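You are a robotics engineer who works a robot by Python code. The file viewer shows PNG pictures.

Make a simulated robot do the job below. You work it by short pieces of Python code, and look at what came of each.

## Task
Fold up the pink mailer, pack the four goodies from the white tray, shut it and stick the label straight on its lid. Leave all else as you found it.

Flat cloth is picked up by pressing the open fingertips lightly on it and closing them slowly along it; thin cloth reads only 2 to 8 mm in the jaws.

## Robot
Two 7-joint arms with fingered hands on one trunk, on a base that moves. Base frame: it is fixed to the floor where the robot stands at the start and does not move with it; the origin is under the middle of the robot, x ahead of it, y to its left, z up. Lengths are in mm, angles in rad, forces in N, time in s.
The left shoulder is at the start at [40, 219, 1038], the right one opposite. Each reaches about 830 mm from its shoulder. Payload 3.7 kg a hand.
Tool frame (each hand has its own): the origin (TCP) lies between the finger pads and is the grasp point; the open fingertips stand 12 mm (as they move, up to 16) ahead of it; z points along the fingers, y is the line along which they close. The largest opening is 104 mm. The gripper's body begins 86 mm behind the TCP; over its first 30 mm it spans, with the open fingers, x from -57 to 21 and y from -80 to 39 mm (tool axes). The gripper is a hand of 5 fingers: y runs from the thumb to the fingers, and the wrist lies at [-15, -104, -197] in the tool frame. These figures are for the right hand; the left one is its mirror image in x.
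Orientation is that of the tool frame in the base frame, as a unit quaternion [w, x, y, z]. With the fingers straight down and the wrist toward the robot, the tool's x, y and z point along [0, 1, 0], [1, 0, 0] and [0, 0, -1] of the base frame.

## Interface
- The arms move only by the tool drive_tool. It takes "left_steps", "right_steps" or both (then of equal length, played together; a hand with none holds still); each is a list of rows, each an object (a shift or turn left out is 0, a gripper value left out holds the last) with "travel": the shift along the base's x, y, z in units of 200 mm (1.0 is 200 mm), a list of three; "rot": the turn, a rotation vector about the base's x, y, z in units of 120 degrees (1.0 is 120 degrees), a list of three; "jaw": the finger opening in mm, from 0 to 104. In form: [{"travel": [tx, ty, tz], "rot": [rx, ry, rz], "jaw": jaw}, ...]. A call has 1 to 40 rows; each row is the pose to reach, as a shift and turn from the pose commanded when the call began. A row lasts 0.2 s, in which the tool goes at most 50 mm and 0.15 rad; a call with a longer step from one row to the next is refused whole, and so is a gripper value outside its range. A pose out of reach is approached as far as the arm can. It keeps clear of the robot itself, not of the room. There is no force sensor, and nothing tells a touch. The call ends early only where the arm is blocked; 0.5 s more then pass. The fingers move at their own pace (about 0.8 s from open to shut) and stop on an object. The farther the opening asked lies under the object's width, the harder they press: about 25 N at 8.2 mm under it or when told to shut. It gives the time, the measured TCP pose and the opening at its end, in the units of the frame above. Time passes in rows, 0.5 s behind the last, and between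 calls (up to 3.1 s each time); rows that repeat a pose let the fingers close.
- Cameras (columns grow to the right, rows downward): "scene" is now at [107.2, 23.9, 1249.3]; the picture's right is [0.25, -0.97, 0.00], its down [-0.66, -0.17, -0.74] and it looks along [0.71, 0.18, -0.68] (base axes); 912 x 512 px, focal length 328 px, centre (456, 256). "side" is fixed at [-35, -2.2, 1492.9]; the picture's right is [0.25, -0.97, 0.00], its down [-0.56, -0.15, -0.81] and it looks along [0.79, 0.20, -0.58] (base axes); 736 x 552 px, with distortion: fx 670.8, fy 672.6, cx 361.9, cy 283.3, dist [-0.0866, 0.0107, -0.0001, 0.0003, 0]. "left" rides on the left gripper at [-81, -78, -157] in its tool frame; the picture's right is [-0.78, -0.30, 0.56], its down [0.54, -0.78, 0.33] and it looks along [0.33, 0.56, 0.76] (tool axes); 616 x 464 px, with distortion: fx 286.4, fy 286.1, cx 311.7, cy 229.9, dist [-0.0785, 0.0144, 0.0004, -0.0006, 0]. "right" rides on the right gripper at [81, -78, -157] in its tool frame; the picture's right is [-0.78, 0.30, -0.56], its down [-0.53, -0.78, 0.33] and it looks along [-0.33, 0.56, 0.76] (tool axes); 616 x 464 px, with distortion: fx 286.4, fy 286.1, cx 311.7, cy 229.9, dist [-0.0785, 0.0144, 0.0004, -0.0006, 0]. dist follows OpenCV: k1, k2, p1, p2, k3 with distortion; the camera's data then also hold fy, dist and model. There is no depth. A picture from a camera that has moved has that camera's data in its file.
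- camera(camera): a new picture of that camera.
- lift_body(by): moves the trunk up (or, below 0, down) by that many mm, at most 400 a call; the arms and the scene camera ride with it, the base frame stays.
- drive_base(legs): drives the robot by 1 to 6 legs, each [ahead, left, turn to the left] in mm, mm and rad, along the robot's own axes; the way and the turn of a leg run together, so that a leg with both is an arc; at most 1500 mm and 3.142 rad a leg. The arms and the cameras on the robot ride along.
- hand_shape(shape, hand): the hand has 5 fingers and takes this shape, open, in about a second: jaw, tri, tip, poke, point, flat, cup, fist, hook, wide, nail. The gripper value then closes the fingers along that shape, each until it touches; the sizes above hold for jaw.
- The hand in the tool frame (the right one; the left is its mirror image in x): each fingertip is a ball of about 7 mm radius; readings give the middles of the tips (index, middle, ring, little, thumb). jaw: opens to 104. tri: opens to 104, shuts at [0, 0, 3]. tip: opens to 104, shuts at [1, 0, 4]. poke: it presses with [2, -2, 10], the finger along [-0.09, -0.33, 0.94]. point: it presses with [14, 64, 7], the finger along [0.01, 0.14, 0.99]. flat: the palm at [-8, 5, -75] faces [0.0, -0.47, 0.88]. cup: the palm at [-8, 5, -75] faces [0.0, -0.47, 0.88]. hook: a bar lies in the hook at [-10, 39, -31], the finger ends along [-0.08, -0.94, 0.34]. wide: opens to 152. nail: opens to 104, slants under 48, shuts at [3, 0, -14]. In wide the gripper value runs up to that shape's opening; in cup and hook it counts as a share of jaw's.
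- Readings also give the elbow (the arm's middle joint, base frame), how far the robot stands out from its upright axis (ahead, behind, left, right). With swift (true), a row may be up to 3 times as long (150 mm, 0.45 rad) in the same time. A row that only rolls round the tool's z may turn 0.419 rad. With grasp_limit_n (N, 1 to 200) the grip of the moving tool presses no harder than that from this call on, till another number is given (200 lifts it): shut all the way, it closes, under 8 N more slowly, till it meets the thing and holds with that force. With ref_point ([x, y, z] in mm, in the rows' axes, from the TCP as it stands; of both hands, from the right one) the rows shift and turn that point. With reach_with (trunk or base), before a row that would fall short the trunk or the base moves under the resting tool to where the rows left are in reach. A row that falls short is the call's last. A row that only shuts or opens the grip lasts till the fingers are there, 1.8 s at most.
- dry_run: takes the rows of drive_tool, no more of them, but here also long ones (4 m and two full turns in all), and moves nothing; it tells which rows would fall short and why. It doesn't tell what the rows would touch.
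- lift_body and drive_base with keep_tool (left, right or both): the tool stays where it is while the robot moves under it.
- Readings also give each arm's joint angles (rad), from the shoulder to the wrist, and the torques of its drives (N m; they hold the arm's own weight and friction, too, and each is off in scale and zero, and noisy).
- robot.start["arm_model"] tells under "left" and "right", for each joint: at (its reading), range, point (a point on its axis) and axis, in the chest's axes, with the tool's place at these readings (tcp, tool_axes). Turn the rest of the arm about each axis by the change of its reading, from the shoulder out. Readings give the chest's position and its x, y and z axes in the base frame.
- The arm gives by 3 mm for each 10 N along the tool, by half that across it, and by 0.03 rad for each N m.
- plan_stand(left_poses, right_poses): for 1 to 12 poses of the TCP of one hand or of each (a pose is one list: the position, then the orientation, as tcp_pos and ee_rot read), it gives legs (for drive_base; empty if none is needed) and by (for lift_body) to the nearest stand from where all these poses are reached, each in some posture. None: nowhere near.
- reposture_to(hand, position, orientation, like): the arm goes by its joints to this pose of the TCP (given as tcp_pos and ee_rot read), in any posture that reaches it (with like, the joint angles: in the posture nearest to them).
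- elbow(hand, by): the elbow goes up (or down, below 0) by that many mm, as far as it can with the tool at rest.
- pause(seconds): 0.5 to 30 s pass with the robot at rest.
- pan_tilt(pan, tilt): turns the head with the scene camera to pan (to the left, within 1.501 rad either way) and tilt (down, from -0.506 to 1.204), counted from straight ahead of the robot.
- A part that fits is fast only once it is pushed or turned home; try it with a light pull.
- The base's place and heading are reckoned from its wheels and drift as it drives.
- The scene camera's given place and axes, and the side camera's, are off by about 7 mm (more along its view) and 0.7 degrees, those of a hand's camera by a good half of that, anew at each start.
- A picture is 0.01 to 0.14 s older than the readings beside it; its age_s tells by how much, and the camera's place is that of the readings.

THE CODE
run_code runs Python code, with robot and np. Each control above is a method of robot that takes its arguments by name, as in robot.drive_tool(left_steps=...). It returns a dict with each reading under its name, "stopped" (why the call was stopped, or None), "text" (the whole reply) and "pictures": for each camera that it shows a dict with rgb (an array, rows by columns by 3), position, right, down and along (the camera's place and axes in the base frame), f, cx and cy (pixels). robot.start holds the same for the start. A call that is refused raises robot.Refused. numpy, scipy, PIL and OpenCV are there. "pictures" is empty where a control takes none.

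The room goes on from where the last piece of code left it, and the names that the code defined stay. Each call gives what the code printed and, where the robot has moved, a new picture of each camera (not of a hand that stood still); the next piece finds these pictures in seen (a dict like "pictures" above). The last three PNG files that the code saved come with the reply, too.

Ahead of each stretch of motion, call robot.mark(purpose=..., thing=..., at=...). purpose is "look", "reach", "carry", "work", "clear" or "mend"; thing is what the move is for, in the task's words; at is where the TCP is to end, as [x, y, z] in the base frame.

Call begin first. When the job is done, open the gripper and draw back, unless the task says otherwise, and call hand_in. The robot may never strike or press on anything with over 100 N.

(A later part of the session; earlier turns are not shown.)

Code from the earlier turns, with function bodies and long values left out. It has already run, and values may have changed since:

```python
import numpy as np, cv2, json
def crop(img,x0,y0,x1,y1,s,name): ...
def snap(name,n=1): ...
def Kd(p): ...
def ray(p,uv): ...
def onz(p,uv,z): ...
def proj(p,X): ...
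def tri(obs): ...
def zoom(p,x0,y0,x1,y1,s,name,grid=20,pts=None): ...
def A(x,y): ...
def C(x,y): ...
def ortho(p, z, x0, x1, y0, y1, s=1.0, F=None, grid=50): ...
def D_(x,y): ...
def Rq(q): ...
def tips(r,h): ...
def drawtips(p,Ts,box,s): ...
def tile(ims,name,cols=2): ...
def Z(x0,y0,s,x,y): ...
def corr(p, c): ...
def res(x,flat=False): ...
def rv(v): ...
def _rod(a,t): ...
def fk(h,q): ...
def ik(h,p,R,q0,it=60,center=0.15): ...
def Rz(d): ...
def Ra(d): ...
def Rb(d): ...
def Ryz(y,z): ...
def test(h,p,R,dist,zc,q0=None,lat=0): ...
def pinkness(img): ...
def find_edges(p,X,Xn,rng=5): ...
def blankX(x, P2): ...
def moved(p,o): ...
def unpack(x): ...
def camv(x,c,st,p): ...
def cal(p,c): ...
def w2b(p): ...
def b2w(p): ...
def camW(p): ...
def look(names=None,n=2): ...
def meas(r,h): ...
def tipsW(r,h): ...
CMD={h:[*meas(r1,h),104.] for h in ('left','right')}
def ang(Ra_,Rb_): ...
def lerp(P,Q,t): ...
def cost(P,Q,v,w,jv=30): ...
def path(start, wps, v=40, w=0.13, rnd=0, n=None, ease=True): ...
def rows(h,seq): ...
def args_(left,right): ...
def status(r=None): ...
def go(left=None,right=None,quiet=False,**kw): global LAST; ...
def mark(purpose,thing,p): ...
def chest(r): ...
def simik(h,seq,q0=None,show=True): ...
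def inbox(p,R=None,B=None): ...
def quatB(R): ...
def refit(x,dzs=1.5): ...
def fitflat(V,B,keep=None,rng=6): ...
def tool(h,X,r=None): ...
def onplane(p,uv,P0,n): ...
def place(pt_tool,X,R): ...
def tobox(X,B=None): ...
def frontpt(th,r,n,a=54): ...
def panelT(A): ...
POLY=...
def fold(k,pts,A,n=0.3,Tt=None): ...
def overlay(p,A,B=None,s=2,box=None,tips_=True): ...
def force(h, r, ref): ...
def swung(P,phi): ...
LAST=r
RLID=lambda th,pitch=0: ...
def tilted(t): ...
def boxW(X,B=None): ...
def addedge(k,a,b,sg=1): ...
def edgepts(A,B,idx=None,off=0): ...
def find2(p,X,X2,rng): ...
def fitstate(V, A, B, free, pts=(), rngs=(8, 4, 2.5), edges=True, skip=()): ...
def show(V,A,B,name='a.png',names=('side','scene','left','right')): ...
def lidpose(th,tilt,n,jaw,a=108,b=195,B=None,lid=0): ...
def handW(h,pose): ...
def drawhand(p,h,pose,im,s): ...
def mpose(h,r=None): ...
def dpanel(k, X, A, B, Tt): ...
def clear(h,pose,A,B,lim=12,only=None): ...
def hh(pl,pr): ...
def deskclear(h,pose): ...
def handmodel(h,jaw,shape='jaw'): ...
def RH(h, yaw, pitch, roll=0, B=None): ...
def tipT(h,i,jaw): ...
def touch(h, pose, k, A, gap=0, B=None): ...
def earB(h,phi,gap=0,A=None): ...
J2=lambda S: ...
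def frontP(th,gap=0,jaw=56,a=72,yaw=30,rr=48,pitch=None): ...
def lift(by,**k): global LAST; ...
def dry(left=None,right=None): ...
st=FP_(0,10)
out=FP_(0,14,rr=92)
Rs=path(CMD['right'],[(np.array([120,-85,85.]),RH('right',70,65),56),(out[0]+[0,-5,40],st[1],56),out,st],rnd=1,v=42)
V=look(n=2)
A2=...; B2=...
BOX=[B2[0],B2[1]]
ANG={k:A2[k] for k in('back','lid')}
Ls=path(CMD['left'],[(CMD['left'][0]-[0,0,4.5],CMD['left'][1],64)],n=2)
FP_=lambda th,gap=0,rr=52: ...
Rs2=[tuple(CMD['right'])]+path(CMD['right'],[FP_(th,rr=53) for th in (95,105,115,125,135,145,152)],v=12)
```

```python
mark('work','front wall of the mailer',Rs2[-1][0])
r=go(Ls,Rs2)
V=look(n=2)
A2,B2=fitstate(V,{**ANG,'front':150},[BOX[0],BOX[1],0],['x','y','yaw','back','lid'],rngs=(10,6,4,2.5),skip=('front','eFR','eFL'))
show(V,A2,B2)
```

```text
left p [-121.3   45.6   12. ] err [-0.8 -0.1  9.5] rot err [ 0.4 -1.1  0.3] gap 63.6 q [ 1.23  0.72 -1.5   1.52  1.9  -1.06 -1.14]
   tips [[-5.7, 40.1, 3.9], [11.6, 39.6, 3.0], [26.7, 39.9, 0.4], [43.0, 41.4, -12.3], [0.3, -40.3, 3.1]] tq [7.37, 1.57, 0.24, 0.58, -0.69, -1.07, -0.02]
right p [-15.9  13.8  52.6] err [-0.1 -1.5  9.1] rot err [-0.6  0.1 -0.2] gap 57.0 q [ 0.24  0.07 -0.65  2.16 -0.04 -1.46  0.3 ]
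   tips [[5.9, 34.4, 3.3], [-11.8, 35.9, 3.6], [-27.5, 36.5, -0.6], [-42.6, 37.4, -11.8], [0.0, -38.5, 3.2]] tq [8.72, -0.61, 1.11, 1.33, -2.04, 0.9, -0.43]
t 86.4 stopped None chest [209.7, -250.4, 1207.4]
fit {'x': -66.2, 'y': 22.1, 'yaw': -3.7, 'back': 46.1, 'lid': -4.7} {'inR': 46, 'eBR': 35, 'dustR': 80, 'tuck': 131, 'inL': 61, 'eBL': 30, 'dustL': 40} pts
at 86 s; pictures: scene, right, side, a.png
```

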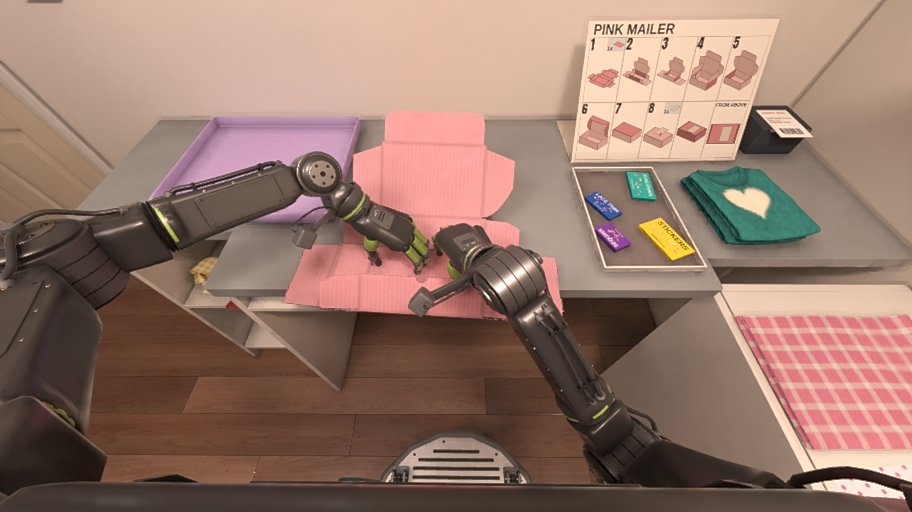

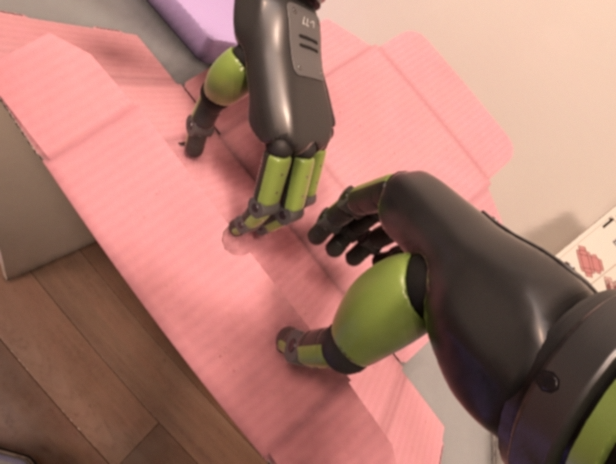

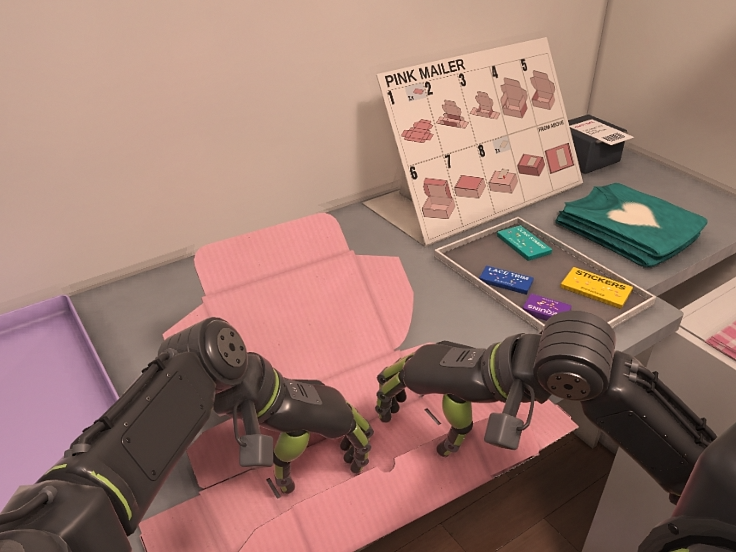

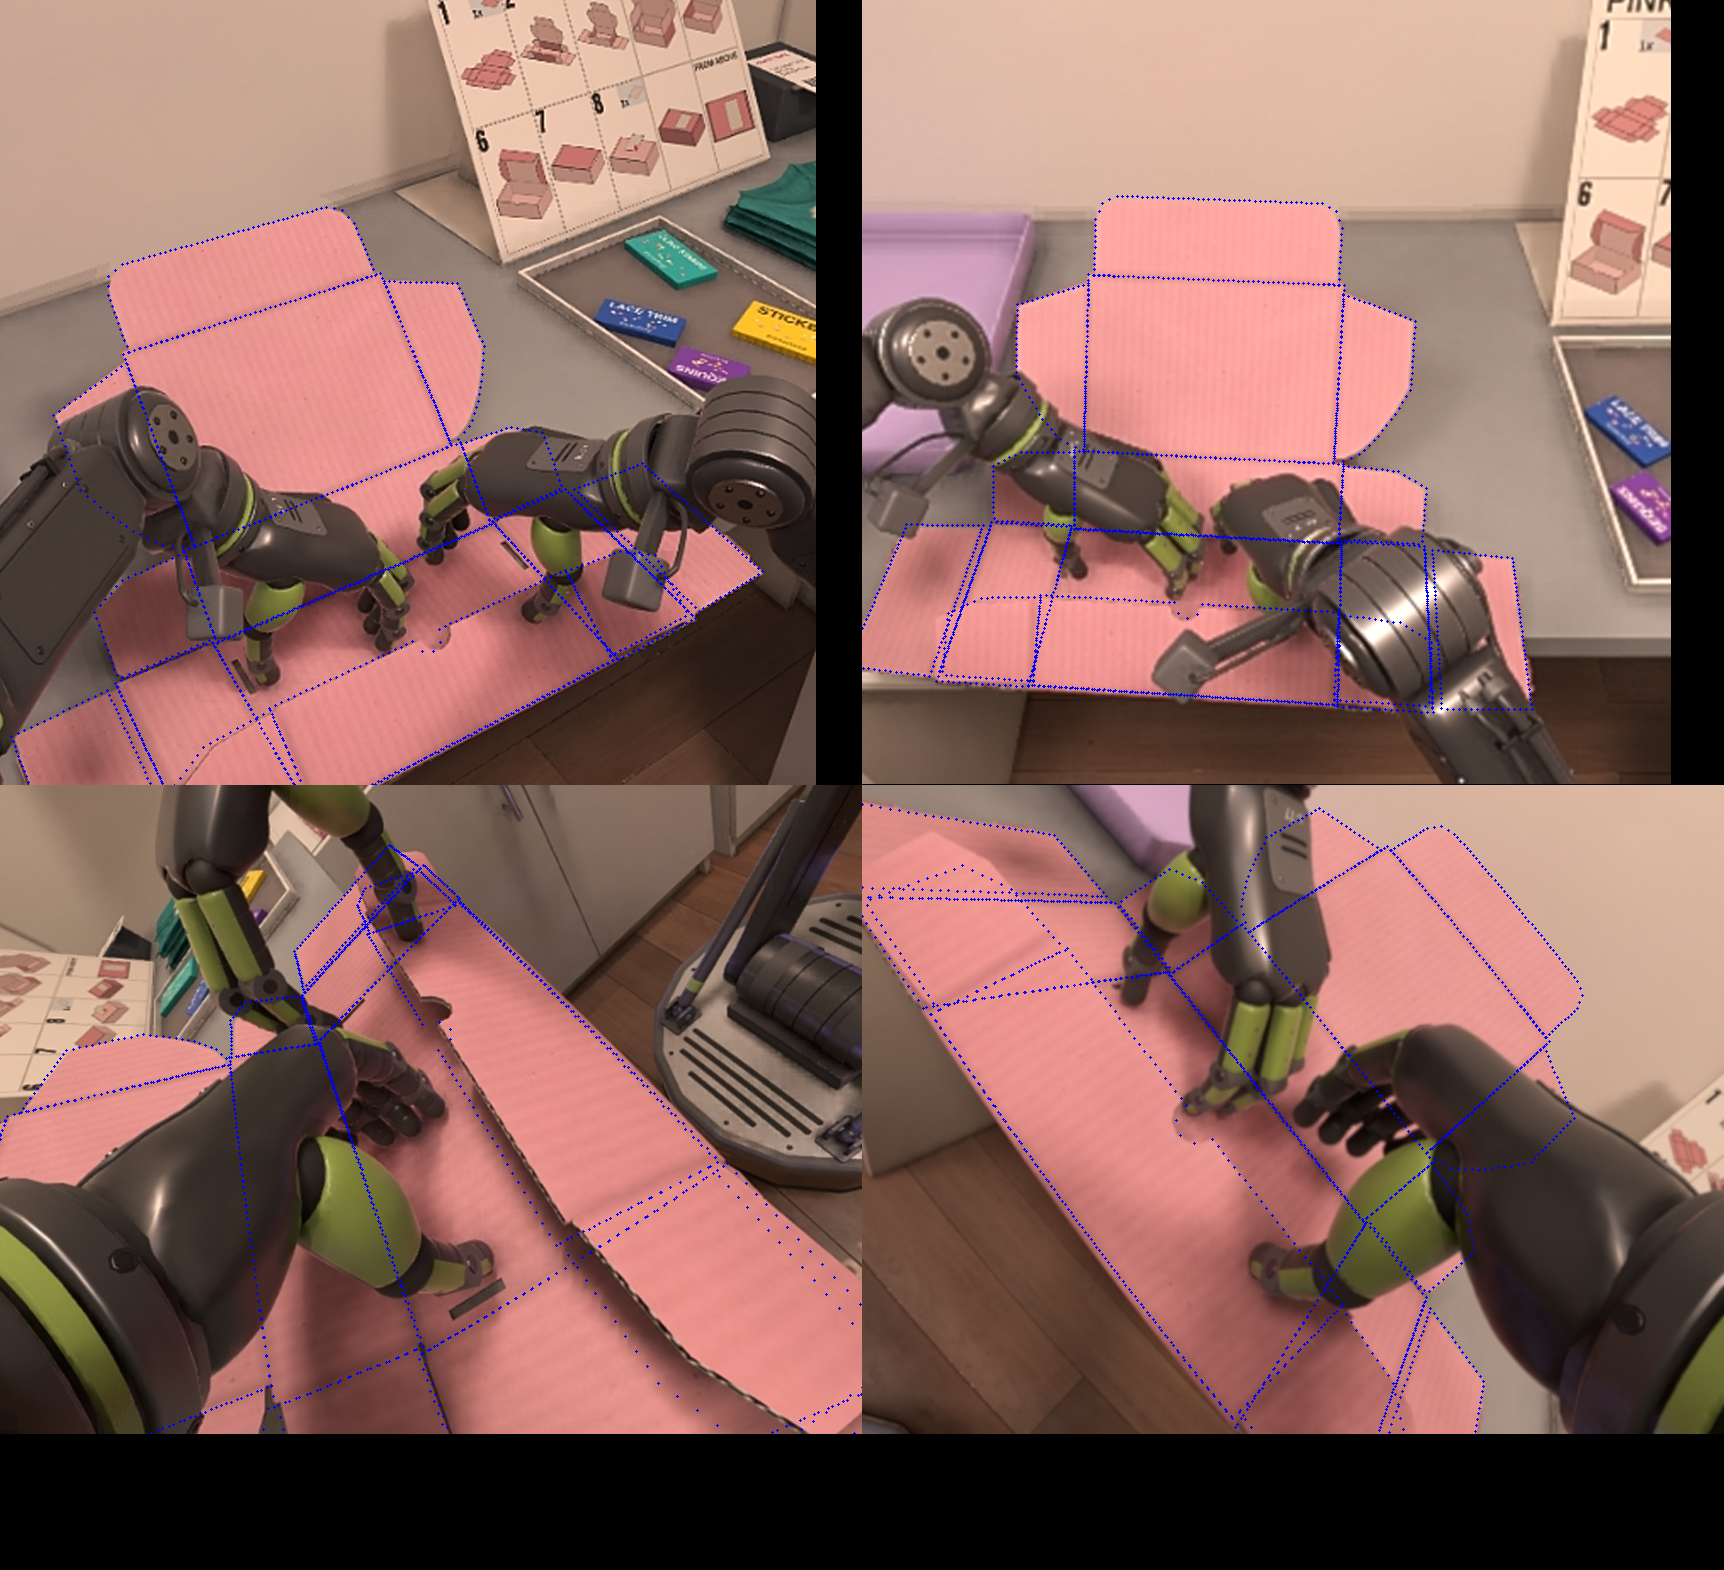

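```python
A3,_=fitstate(V,{**A2,'front':143,'eFL':-10},B2,['front','eFL'],pts=[('right','front',(-10.5,-142),(226,226)),('right','front',(10.5,-142),(250,252)),('side','front',(10.5,-142),(392,456)),('left','front',(-112.5,-142),(407,312)),('right','eFL',(-182,-124),(51,34))],edges=False)
BOX=[B2[0],B2[1]]
Rs=path(CMD['right'],[FP_(th,rr=53) for th in (135,120,100,80,62)],v=20)
mark('work','front wall of the mailer',Rs[-1][0])
r=go(right=Rs)
V=look(n=2)
A2,B2=fitstate(V,{**ANG,'front':80},[BOX[0],BOX[1],0],['x','y','yaw','back','lid'],rngs=(10,6,4,2.5),skip=('front','eFR','eFL'))
show(V,A2,B2)
```

```text
fit {'front': 135.1, 'eFL': -6.4} {} pts [ 2.8 -3.4 -0.5 -2.7  2.1  1.6 -0.3  0.6 -0.   0. ]
left p [-121.1   45.8   12.2] err [-0.6  0.1  9.7] rot err [ 0.2 -1.2  0.2] gap 63.1 q [ 1.23  0.72 -1.5   1.52  1.91 -1.06 -1.14]
   tips [[-6.3, 38.7, 3.8], [11.3, 38.2, 3.6], [26.7, 39.9, 0.4], [43.0, 41.4, -12.3], [0.3, -40.3, 3.1]] tq [6.68, 1.49, 0.67, 0.01, -0.92, -0.54, -0.09]
right p [-15.2 -74.9  70.7] err [ 3.8 -0.9  1.2] rot err [ 0.   0.1 -0.3] gap 54.8 q [-0.17  0.53 -0.66  2.35  0.17 -0.42  0.14]
   tips [[5.9, 34.4, 3.3], [-11.8, 35.9, 3.6], [-27.5, 36.5, -0.6], [-42.6, 37.4, -11.8], [0.2, -34.4, 3.2]] tq [3.64, 2.08, 0.27, 4.7, 0.03, 1.51, 0.04]
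t 88.5 stopped None chest [210.6, -250.2, 1208.2]
fit {'x': -66.0, 'y': 22.2, 'yaw': -3.6, 'back': 45.3, 'lid': -3.9} {'inR': 69, 'eBR': 68, 'dustR': 74, 'tuck': 88, 'inL': 65, 'eBL': 26, 'dustL': 26} pts
at 88 s; pictures: scene, right, side, a.png
```

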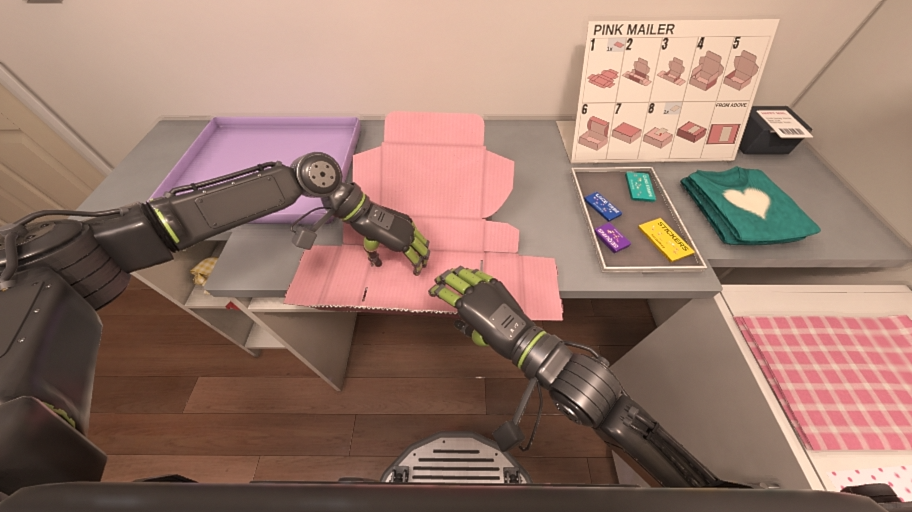

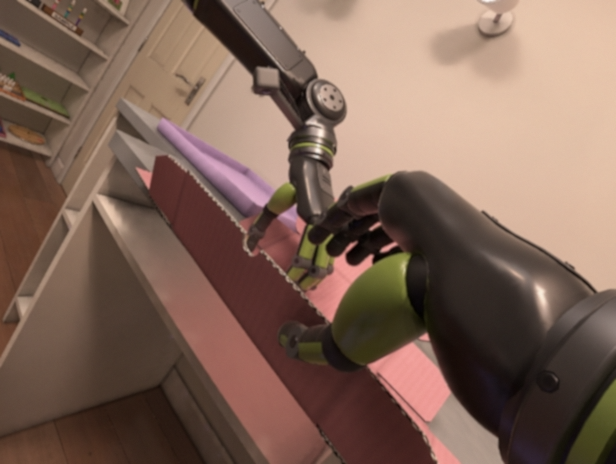

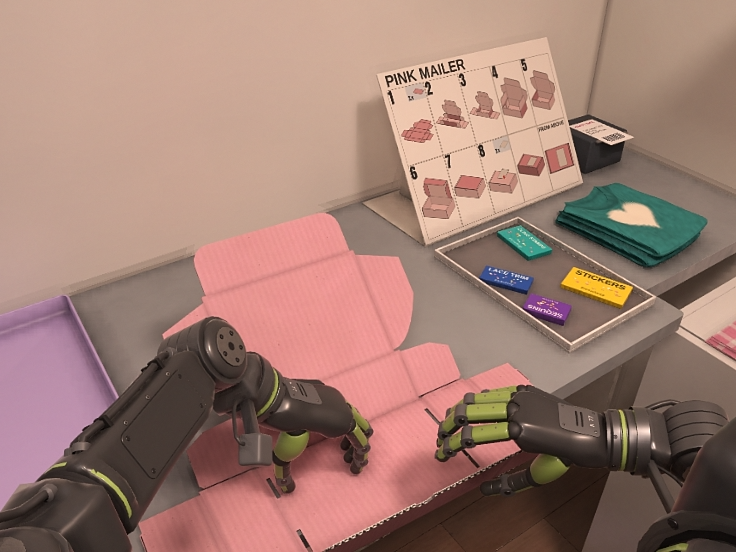

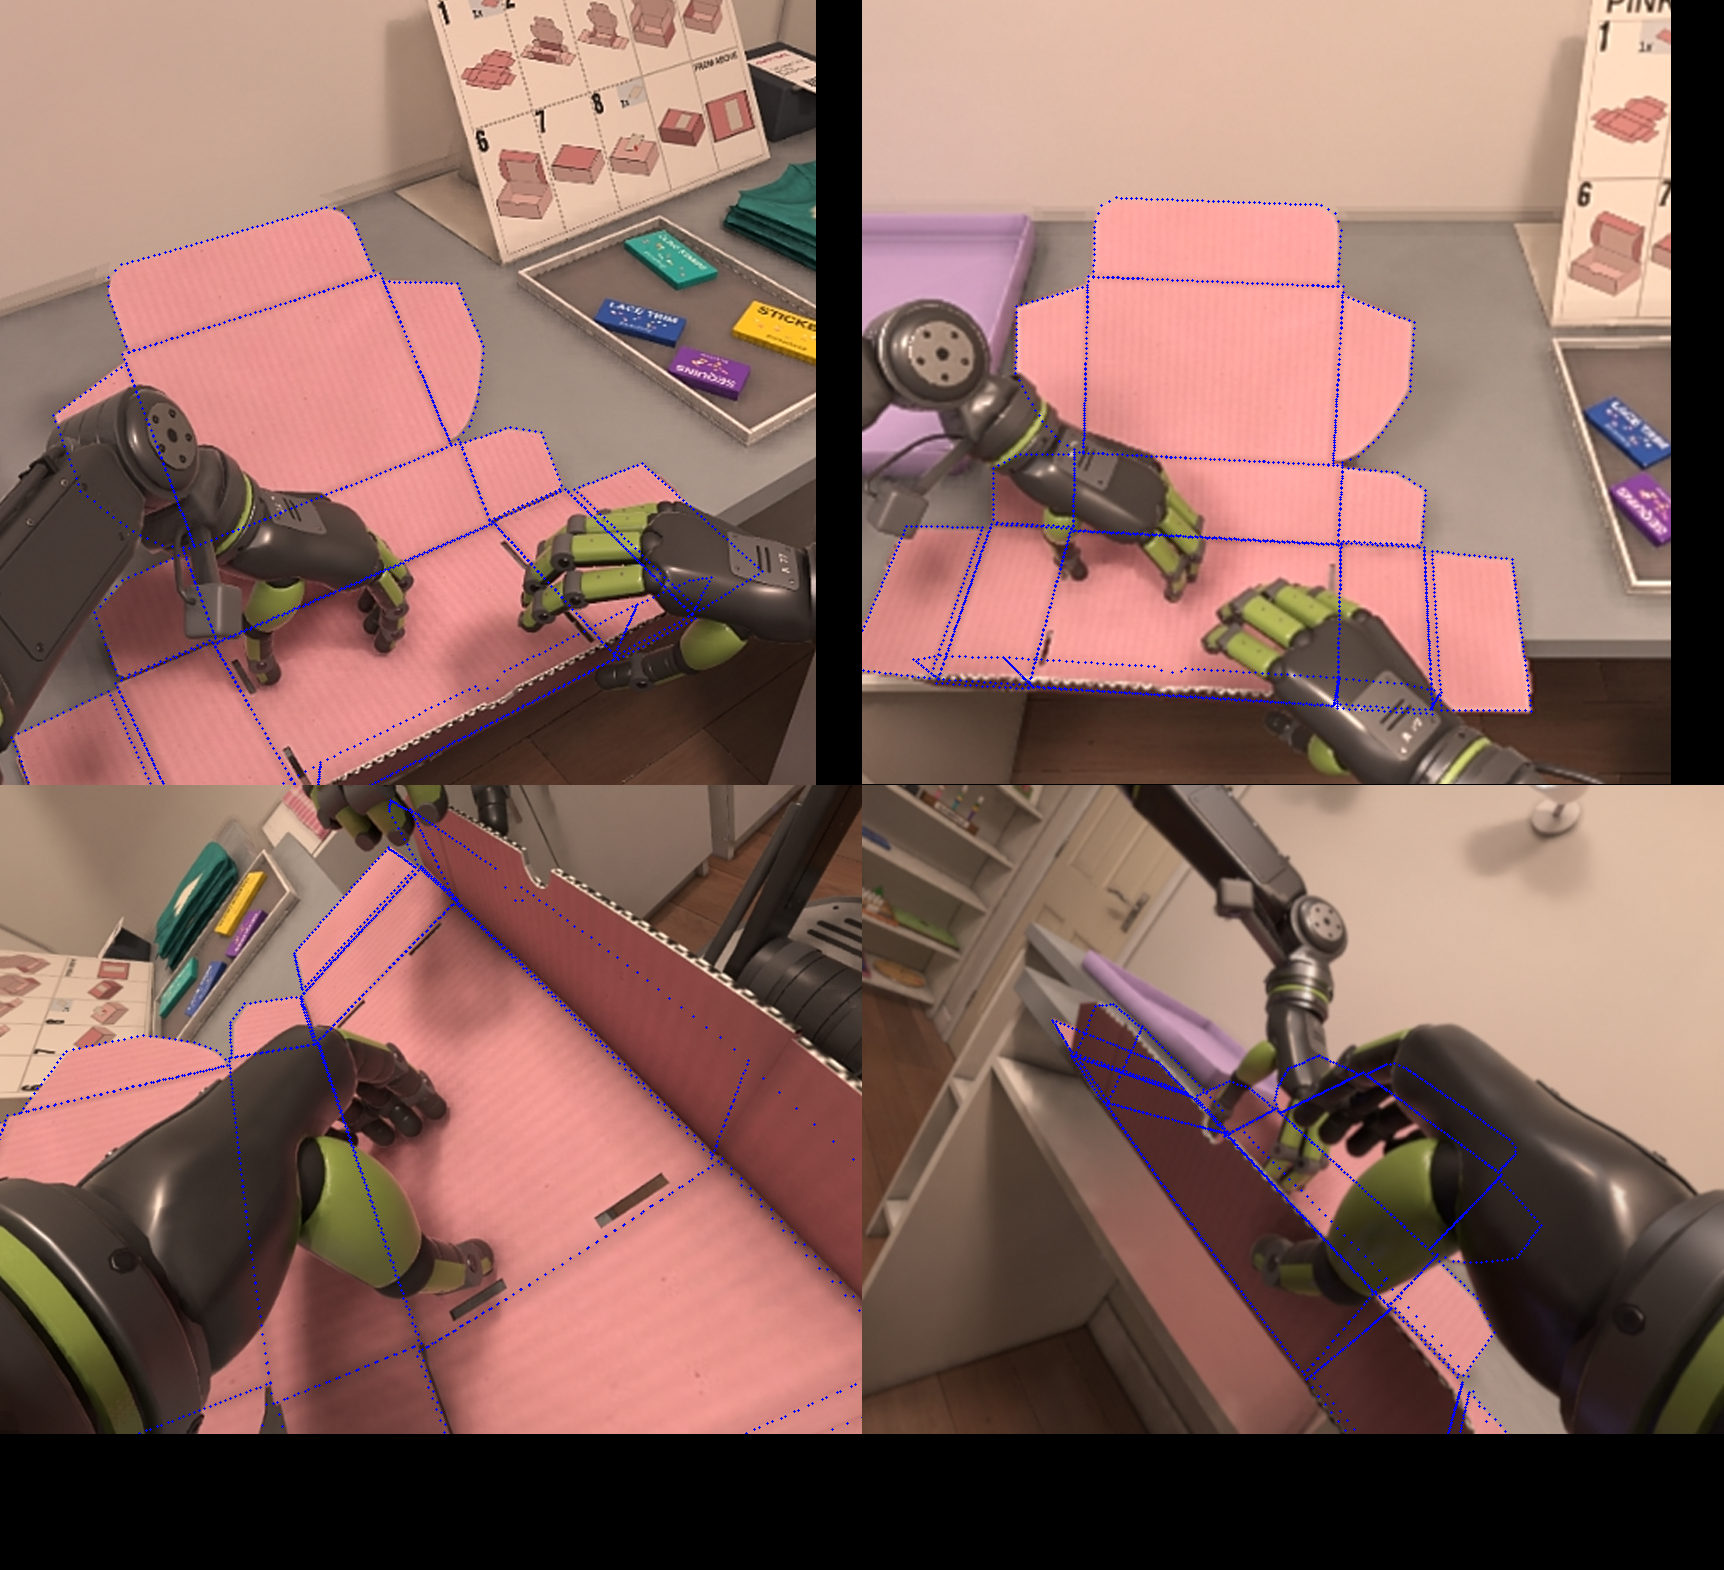

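```python
zoom(V['left'],300,0,616,220,5,'a.png'); zoom(V['right'],130,140,350,380,5,'b.png'); zoom(V['side'],380,440,560,552,8,'c.png')
print(tobox(tipsW(LAST,'right'),B2).round(1))
```

```text
[[  33.   -81.2   93.2]
 [  43.5  -66.9   94. ]
 [  55.7  -56.6   97.4]
 [  71.2  -49.9  105.8]
 [  73.1 -107.8   43.7]]
at 88 s; pictures: a.png, b.png, c.png
```

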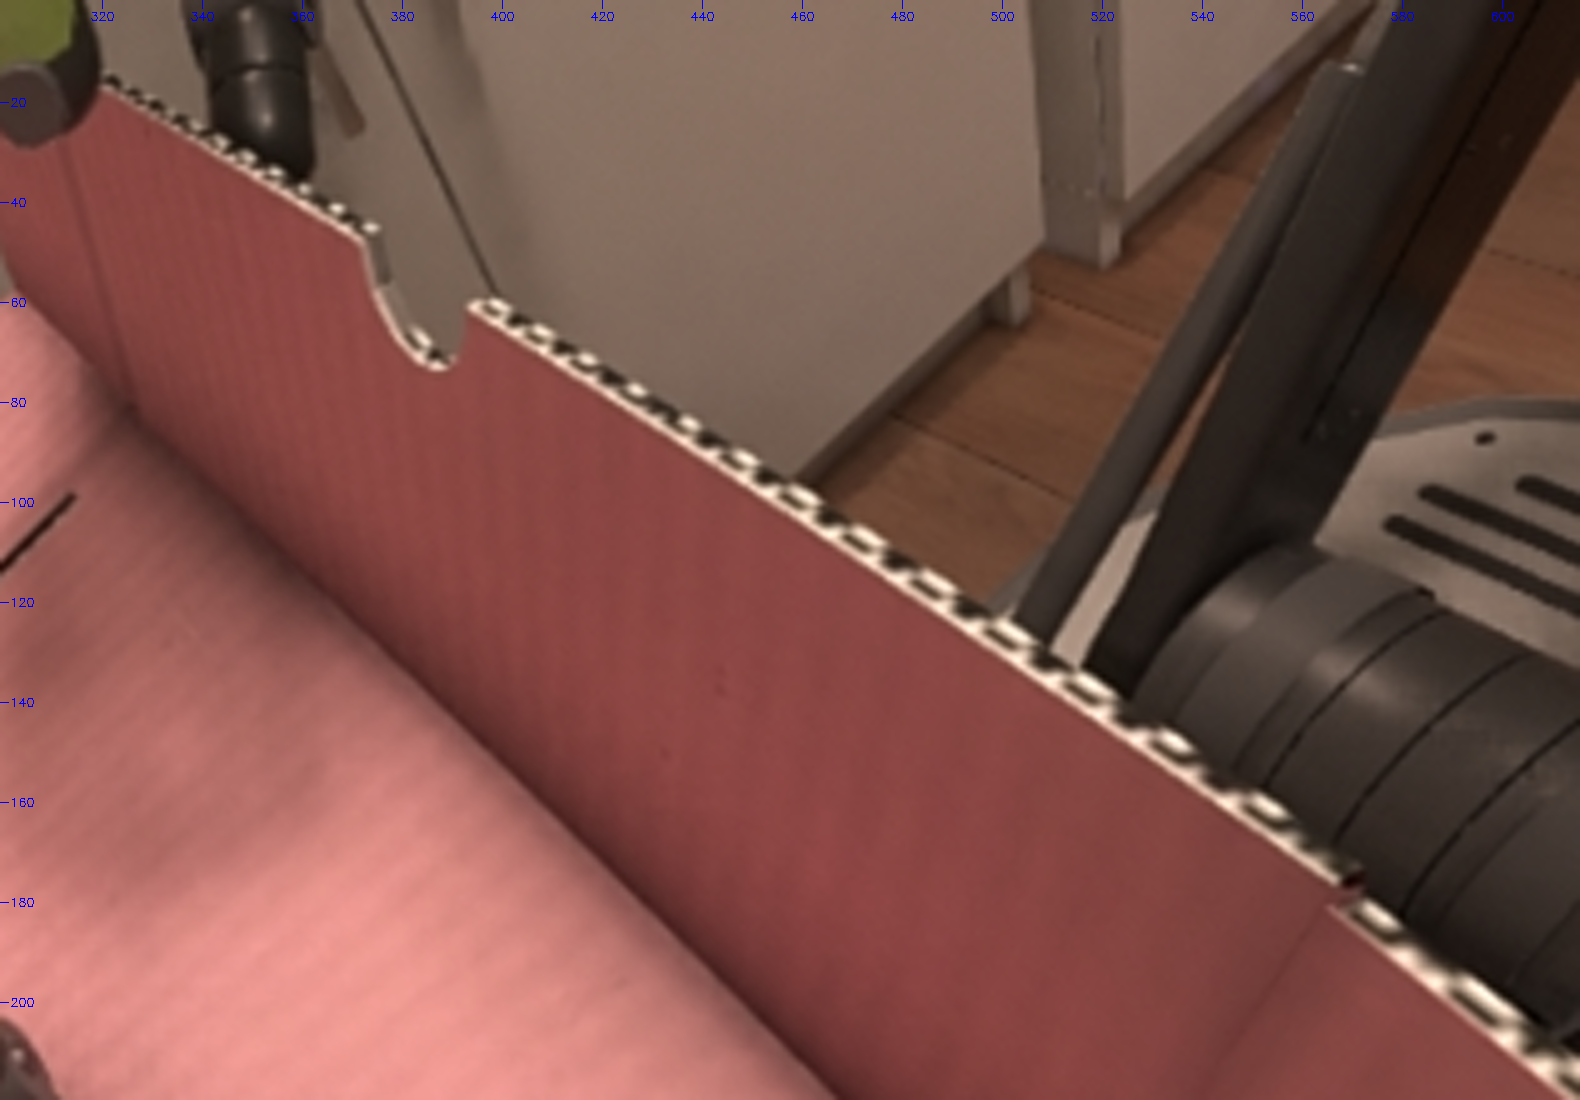

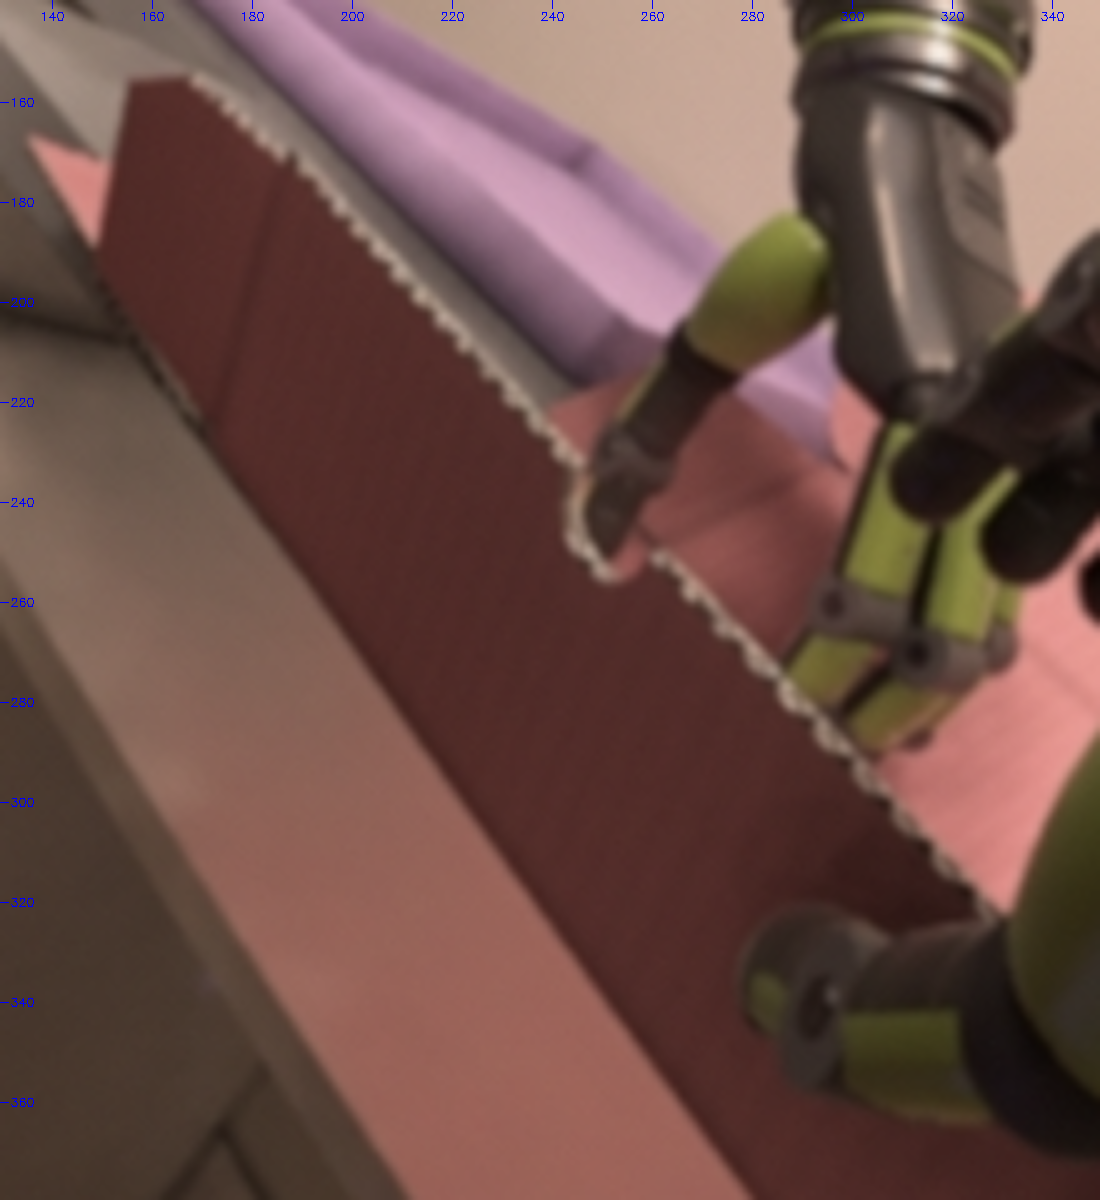

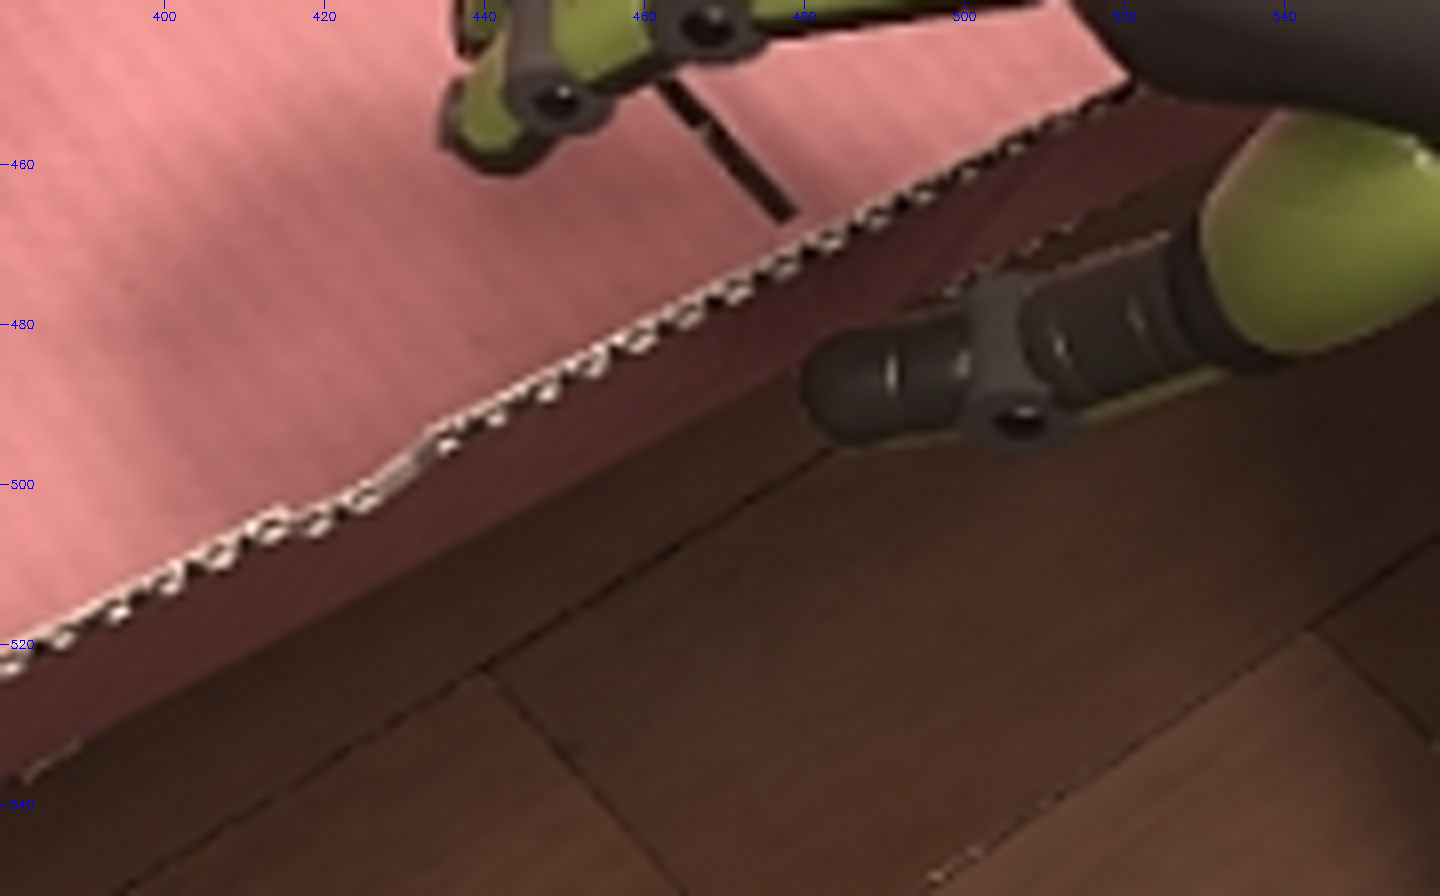

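```python
import inspect
V=look()
print(V.keys())
print(B2, A2)
print(CMD)
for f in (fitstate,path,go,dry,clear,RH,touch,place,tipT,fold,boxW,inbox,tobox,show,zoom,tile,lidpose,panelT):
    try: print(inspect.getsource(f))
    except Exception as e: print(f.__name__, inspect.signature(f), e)
```

```text
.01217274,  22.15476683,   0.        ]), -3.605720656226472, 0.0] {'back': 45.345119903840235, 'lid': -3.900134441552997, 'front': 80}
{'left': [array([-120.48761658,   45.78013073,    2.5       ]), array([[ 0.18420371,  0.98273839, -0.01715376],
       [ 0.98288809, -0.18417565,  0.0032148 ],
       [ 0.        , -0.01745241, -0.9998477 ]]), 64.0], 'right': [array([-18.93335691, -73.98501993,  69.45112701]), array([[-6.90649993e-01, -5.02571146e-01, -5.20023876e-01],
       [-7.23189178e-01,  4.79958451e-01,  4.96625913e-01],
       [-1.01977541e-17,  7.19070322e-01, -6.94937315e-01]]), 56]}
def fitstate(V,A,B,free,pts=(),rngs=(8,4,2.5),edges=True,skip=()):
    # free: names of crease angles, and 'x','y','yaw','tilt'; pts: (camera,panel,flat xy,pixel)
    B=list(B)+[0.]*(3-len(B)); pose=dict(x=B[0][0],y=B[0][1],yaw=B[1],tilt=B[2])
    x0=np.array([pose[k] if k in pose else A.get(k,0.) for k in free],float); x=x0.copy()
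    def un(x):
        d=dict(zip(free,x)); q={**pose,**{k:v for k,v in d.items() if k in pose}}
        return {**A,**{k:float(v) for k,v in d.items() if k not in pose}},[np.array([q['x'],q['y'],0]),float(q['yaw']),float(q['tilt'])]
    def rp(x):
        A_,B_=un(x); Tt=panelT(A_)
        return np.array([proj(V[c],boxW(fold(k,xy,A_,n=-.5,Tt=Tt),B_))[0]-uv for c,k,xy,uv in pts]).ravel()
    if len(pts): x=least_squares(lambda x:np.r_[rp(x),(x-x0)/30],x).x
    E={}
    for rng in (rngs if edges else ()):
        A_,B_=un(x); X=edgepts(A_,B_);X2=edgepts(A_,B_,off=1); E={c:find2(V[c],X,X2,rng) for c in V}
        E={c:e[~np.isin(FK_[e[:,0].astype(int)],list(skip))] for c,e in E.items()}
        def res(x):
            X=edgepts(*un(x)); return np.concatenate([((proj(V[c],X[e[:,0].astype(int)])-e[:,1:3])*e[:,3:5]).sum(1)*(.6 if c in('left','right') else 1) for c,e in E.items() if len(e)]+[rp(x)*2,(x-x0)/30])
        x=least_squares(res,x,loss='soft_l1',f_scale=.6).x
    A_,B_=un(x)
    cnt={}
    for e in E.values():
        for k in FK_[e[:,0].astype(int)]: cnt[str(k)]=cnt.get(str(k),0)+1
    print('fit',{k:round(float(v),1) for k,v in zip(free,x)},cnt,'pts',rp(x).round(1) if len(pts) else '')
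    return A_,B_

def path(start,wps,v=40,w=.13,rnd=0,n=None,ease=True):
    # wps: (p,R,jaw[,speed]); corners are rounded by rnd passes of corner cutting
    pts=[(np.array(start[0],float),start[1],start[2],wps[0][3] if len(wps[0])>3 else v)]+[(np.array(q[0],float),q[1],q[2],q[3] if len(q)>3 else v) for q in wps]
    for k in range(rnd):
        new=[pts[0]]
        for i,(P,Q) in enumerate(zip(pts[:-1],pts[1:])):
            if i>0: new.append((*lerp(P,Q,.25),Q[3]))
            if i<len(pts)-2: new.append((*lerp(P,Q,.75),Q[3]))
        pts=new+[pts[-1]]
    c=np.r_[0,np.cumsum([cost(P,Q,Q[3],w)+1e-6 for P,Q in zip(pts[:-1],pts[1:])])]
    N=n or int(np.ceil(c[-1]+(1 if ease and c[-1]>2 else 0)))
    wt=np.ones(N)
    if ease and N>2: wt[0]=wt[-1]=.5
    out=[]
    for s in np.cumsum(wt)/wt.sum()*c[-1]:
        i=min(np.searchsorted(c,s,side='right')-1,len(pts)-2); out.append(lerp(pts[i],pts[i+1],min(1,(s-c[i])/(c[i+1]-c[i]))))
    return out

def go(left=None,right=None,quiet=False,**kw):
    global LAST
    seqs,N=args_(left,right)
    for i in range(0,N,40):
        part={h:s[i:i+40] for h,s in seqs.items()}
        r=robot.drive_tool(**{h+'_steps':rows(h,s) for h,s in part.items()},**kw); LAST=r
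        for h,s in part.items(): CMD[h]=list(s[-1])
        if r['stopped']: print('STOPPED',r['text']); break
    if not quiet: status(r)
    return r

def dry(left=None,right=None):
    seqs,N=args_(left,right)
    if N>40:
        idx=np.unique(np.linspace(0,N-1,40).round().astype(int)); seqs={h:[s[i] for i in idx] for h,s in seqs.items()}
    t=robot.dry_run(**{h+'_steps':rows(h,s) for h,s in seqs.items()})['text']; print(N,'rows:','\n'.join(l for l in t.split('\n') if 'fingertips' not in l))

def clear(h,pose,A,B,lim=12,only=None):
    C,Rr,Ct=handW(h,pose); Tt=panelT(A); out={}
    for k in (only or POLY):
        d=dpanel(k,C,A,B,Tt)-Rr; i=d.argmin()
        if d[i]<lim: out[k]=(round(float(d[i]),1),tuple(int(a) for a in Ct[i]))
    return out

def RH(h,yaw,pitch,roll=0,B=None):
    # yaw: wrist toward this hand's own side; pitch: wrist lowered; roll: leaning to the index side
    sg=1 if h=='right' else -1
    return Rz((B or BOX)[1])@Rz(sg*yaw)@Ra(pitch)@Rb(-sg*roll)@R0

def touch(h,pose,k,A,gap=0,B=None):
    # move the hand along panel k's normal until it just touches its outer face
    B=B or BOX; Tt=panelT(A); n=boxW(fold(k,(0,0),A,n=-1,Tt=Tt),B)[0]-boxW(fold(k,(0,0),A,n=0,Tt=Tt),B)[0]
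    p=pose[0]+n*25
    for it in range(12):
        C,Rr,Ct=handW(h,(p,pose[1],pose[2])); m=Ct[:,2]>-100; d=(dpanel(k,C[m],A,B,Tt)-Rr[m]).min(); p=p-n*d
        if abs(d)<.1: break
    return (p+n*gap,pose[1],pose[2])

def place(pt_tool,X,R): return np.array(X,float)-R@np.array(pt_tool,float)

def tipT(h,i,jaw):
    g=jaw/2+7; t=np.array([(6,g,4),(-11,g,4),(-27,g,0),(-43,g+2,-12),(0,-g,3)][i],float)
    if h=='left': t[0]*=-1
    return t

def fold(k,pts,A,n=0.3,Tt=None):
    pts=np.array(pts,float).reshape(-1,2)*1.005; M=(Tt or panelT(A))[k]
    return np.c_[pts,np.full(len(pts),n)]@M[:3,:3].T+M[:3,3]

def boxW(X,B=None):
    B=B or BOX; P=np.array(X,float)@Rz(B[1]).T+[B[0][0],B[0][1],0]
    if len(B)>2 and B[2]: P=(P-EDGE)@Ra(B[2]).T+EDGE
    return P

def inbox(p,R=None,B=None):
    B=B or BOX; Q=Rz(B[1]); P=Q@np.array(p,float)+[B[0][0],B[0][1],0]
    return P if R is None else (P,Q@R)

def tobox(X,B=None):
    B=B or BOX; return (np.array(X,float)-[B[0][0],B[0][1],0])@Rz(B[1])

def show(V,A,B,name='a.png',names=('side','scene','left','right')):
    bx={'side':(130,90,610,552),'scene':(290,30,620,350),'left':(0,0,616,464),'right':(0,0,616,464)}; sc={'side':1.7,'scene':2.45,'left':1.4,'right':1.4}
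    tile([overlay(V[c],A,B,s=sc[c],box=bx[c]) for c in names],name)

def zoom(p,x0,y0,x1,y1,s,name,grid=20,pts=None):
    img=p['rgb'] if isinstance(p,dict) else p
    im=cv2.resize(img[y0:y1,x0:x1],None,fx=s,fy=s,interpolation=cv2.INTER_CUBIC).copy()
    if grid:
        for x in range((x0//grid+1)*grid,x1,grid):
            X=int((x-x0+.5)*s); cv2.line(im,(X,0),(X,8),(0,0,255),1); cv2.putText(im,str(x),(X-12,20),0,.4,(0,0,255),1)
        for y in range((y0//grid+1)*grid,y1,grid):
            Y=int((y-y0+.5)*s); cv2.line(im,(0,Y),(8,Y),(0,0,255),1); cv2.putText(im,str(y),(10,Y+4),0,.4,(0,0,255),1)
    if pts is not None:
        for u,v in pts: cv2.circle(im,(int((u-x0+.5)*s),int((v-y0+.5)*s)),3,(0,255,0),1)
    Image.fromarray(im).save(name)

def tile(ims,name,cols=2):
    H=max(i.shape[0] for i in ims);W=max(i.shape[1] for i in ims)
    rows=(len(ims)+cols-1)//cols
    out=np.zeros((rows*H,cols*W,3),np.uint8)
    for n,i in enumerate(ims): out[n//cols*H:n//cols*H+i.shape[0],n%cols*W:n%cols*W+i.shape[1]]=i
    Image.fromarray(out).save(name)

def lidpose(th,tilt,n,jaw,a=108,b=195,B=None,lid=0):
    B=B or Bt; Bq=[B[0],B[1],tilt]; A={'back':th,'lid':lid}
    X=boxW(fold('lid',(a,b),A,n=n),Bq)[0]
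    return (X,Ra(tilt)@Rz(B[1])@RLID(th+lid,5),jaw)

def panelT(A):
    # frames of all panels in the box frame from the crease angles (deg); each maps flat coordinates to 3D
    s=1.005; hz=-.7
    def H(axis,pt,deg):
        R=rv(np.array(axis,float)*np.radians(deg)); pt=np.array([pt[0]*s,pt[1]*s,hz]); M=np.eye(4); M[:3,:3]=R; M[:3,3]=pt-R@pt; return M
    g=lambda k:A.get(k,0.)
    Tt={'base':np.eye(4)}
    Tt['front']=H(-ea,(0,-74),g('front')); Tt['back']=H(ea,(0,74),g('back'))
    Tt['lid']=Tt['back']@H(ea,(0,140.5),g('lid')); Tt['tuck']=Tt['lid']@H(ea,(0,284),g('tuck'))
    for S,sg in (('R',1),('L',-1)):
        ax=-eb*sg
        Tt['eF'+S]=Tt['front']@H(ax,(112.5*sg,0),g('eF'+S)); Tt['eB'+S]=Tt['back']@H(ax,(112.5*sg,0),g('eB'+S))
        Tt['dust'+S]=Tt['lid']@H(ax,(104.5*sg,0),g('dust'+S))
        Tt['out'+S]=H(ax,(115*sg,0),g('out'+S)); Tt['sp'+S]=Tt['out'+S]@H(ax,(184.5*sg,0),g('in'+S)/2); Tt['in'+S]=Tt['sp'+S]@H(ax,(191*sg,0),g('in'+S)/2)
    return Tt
at 88 s; pictures: none, as the robot has not moved
```

```python
A2['front']=63
show(V,A2,B2,'a.png')
tile([V['side']['rgb'],V['scene']['rgb']],'b.png')
print(POLY)
```

```text
{'base': [(-115, -74), (115, -74), (115, 74), (-115, 74)], 'front': [(-112.5, -74), (-112.5, -142), (-10.5, -142), (-7, -134), (0, -131), (7, -134), (10.5, -142), (112.5, -142), (112.5, -74)], 'back': [(-112.5, 74), (112.5, 74), (112.5, 140.5), (-112.5, 140.5)], 'lid': [(-104.5, 140.5), (104.5, 140.5), (104.5, 284), (-104.5, 284)], 'tuck': [(-100, 284), (100, 284), (100, 328), (95, 341), (83, 347), (-83, 347), (-95, 341), (-100, 328)], 'eFR': [(112.5, -77.5), (112.5, -140.5), (158, -137), (182, -124), (182, -80), (179, -77.5)], 'eBR': [(112.5, 77.5), (179, 77.5), (182, 80), (182, 124), (158, 137), (112.5, 139)], 'dustR': [(104.5, 142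), (112, 143), (125, 149), (140, 165), (152, 183), (163.5, 203), (163.5, 258), (104.5, 277)], 'outR': [(115, -75.5), (184.5, -75.5), (184.5, 75.5), (115, 75.5)], 'spR': [(184.5, -72), (191, -72), (191, 72), (184.5, 72)], 'inR': [(191, -72), (256.5, -68), (256.5, 68), (191, 72)], 'eFL': [(-112.5, -77.5), (-112.5, -140.5), (-158, -137), (-182, -124), (-182, -80), (-179, -77.5)], 'eBL': [(-112.5, 77.5), (-179, 77.5), (-182, 80), (-182, 124), (-158, 137), (-112.5, 139)], 'dustL': [(-104.5, 142), (-112, 143), (-125, 149), (-140, 165), (-152, 183), (-163.5, 203), (-163.5, 258), (-104.5, 277)], 'outL': [(-115, -75.5), (-184.5, -75.5), (-184.5, 75.5), (-115, 75.5)], 'spL': [(-184.5, -72), (-191, -72), (-191, 72), (-184.5, 72)], 'inL': [(-191, -72), (-256.5, -68), (-256.5, 68), (-191, 72)]}
at 88 s; pictures: a.png, b.png
```

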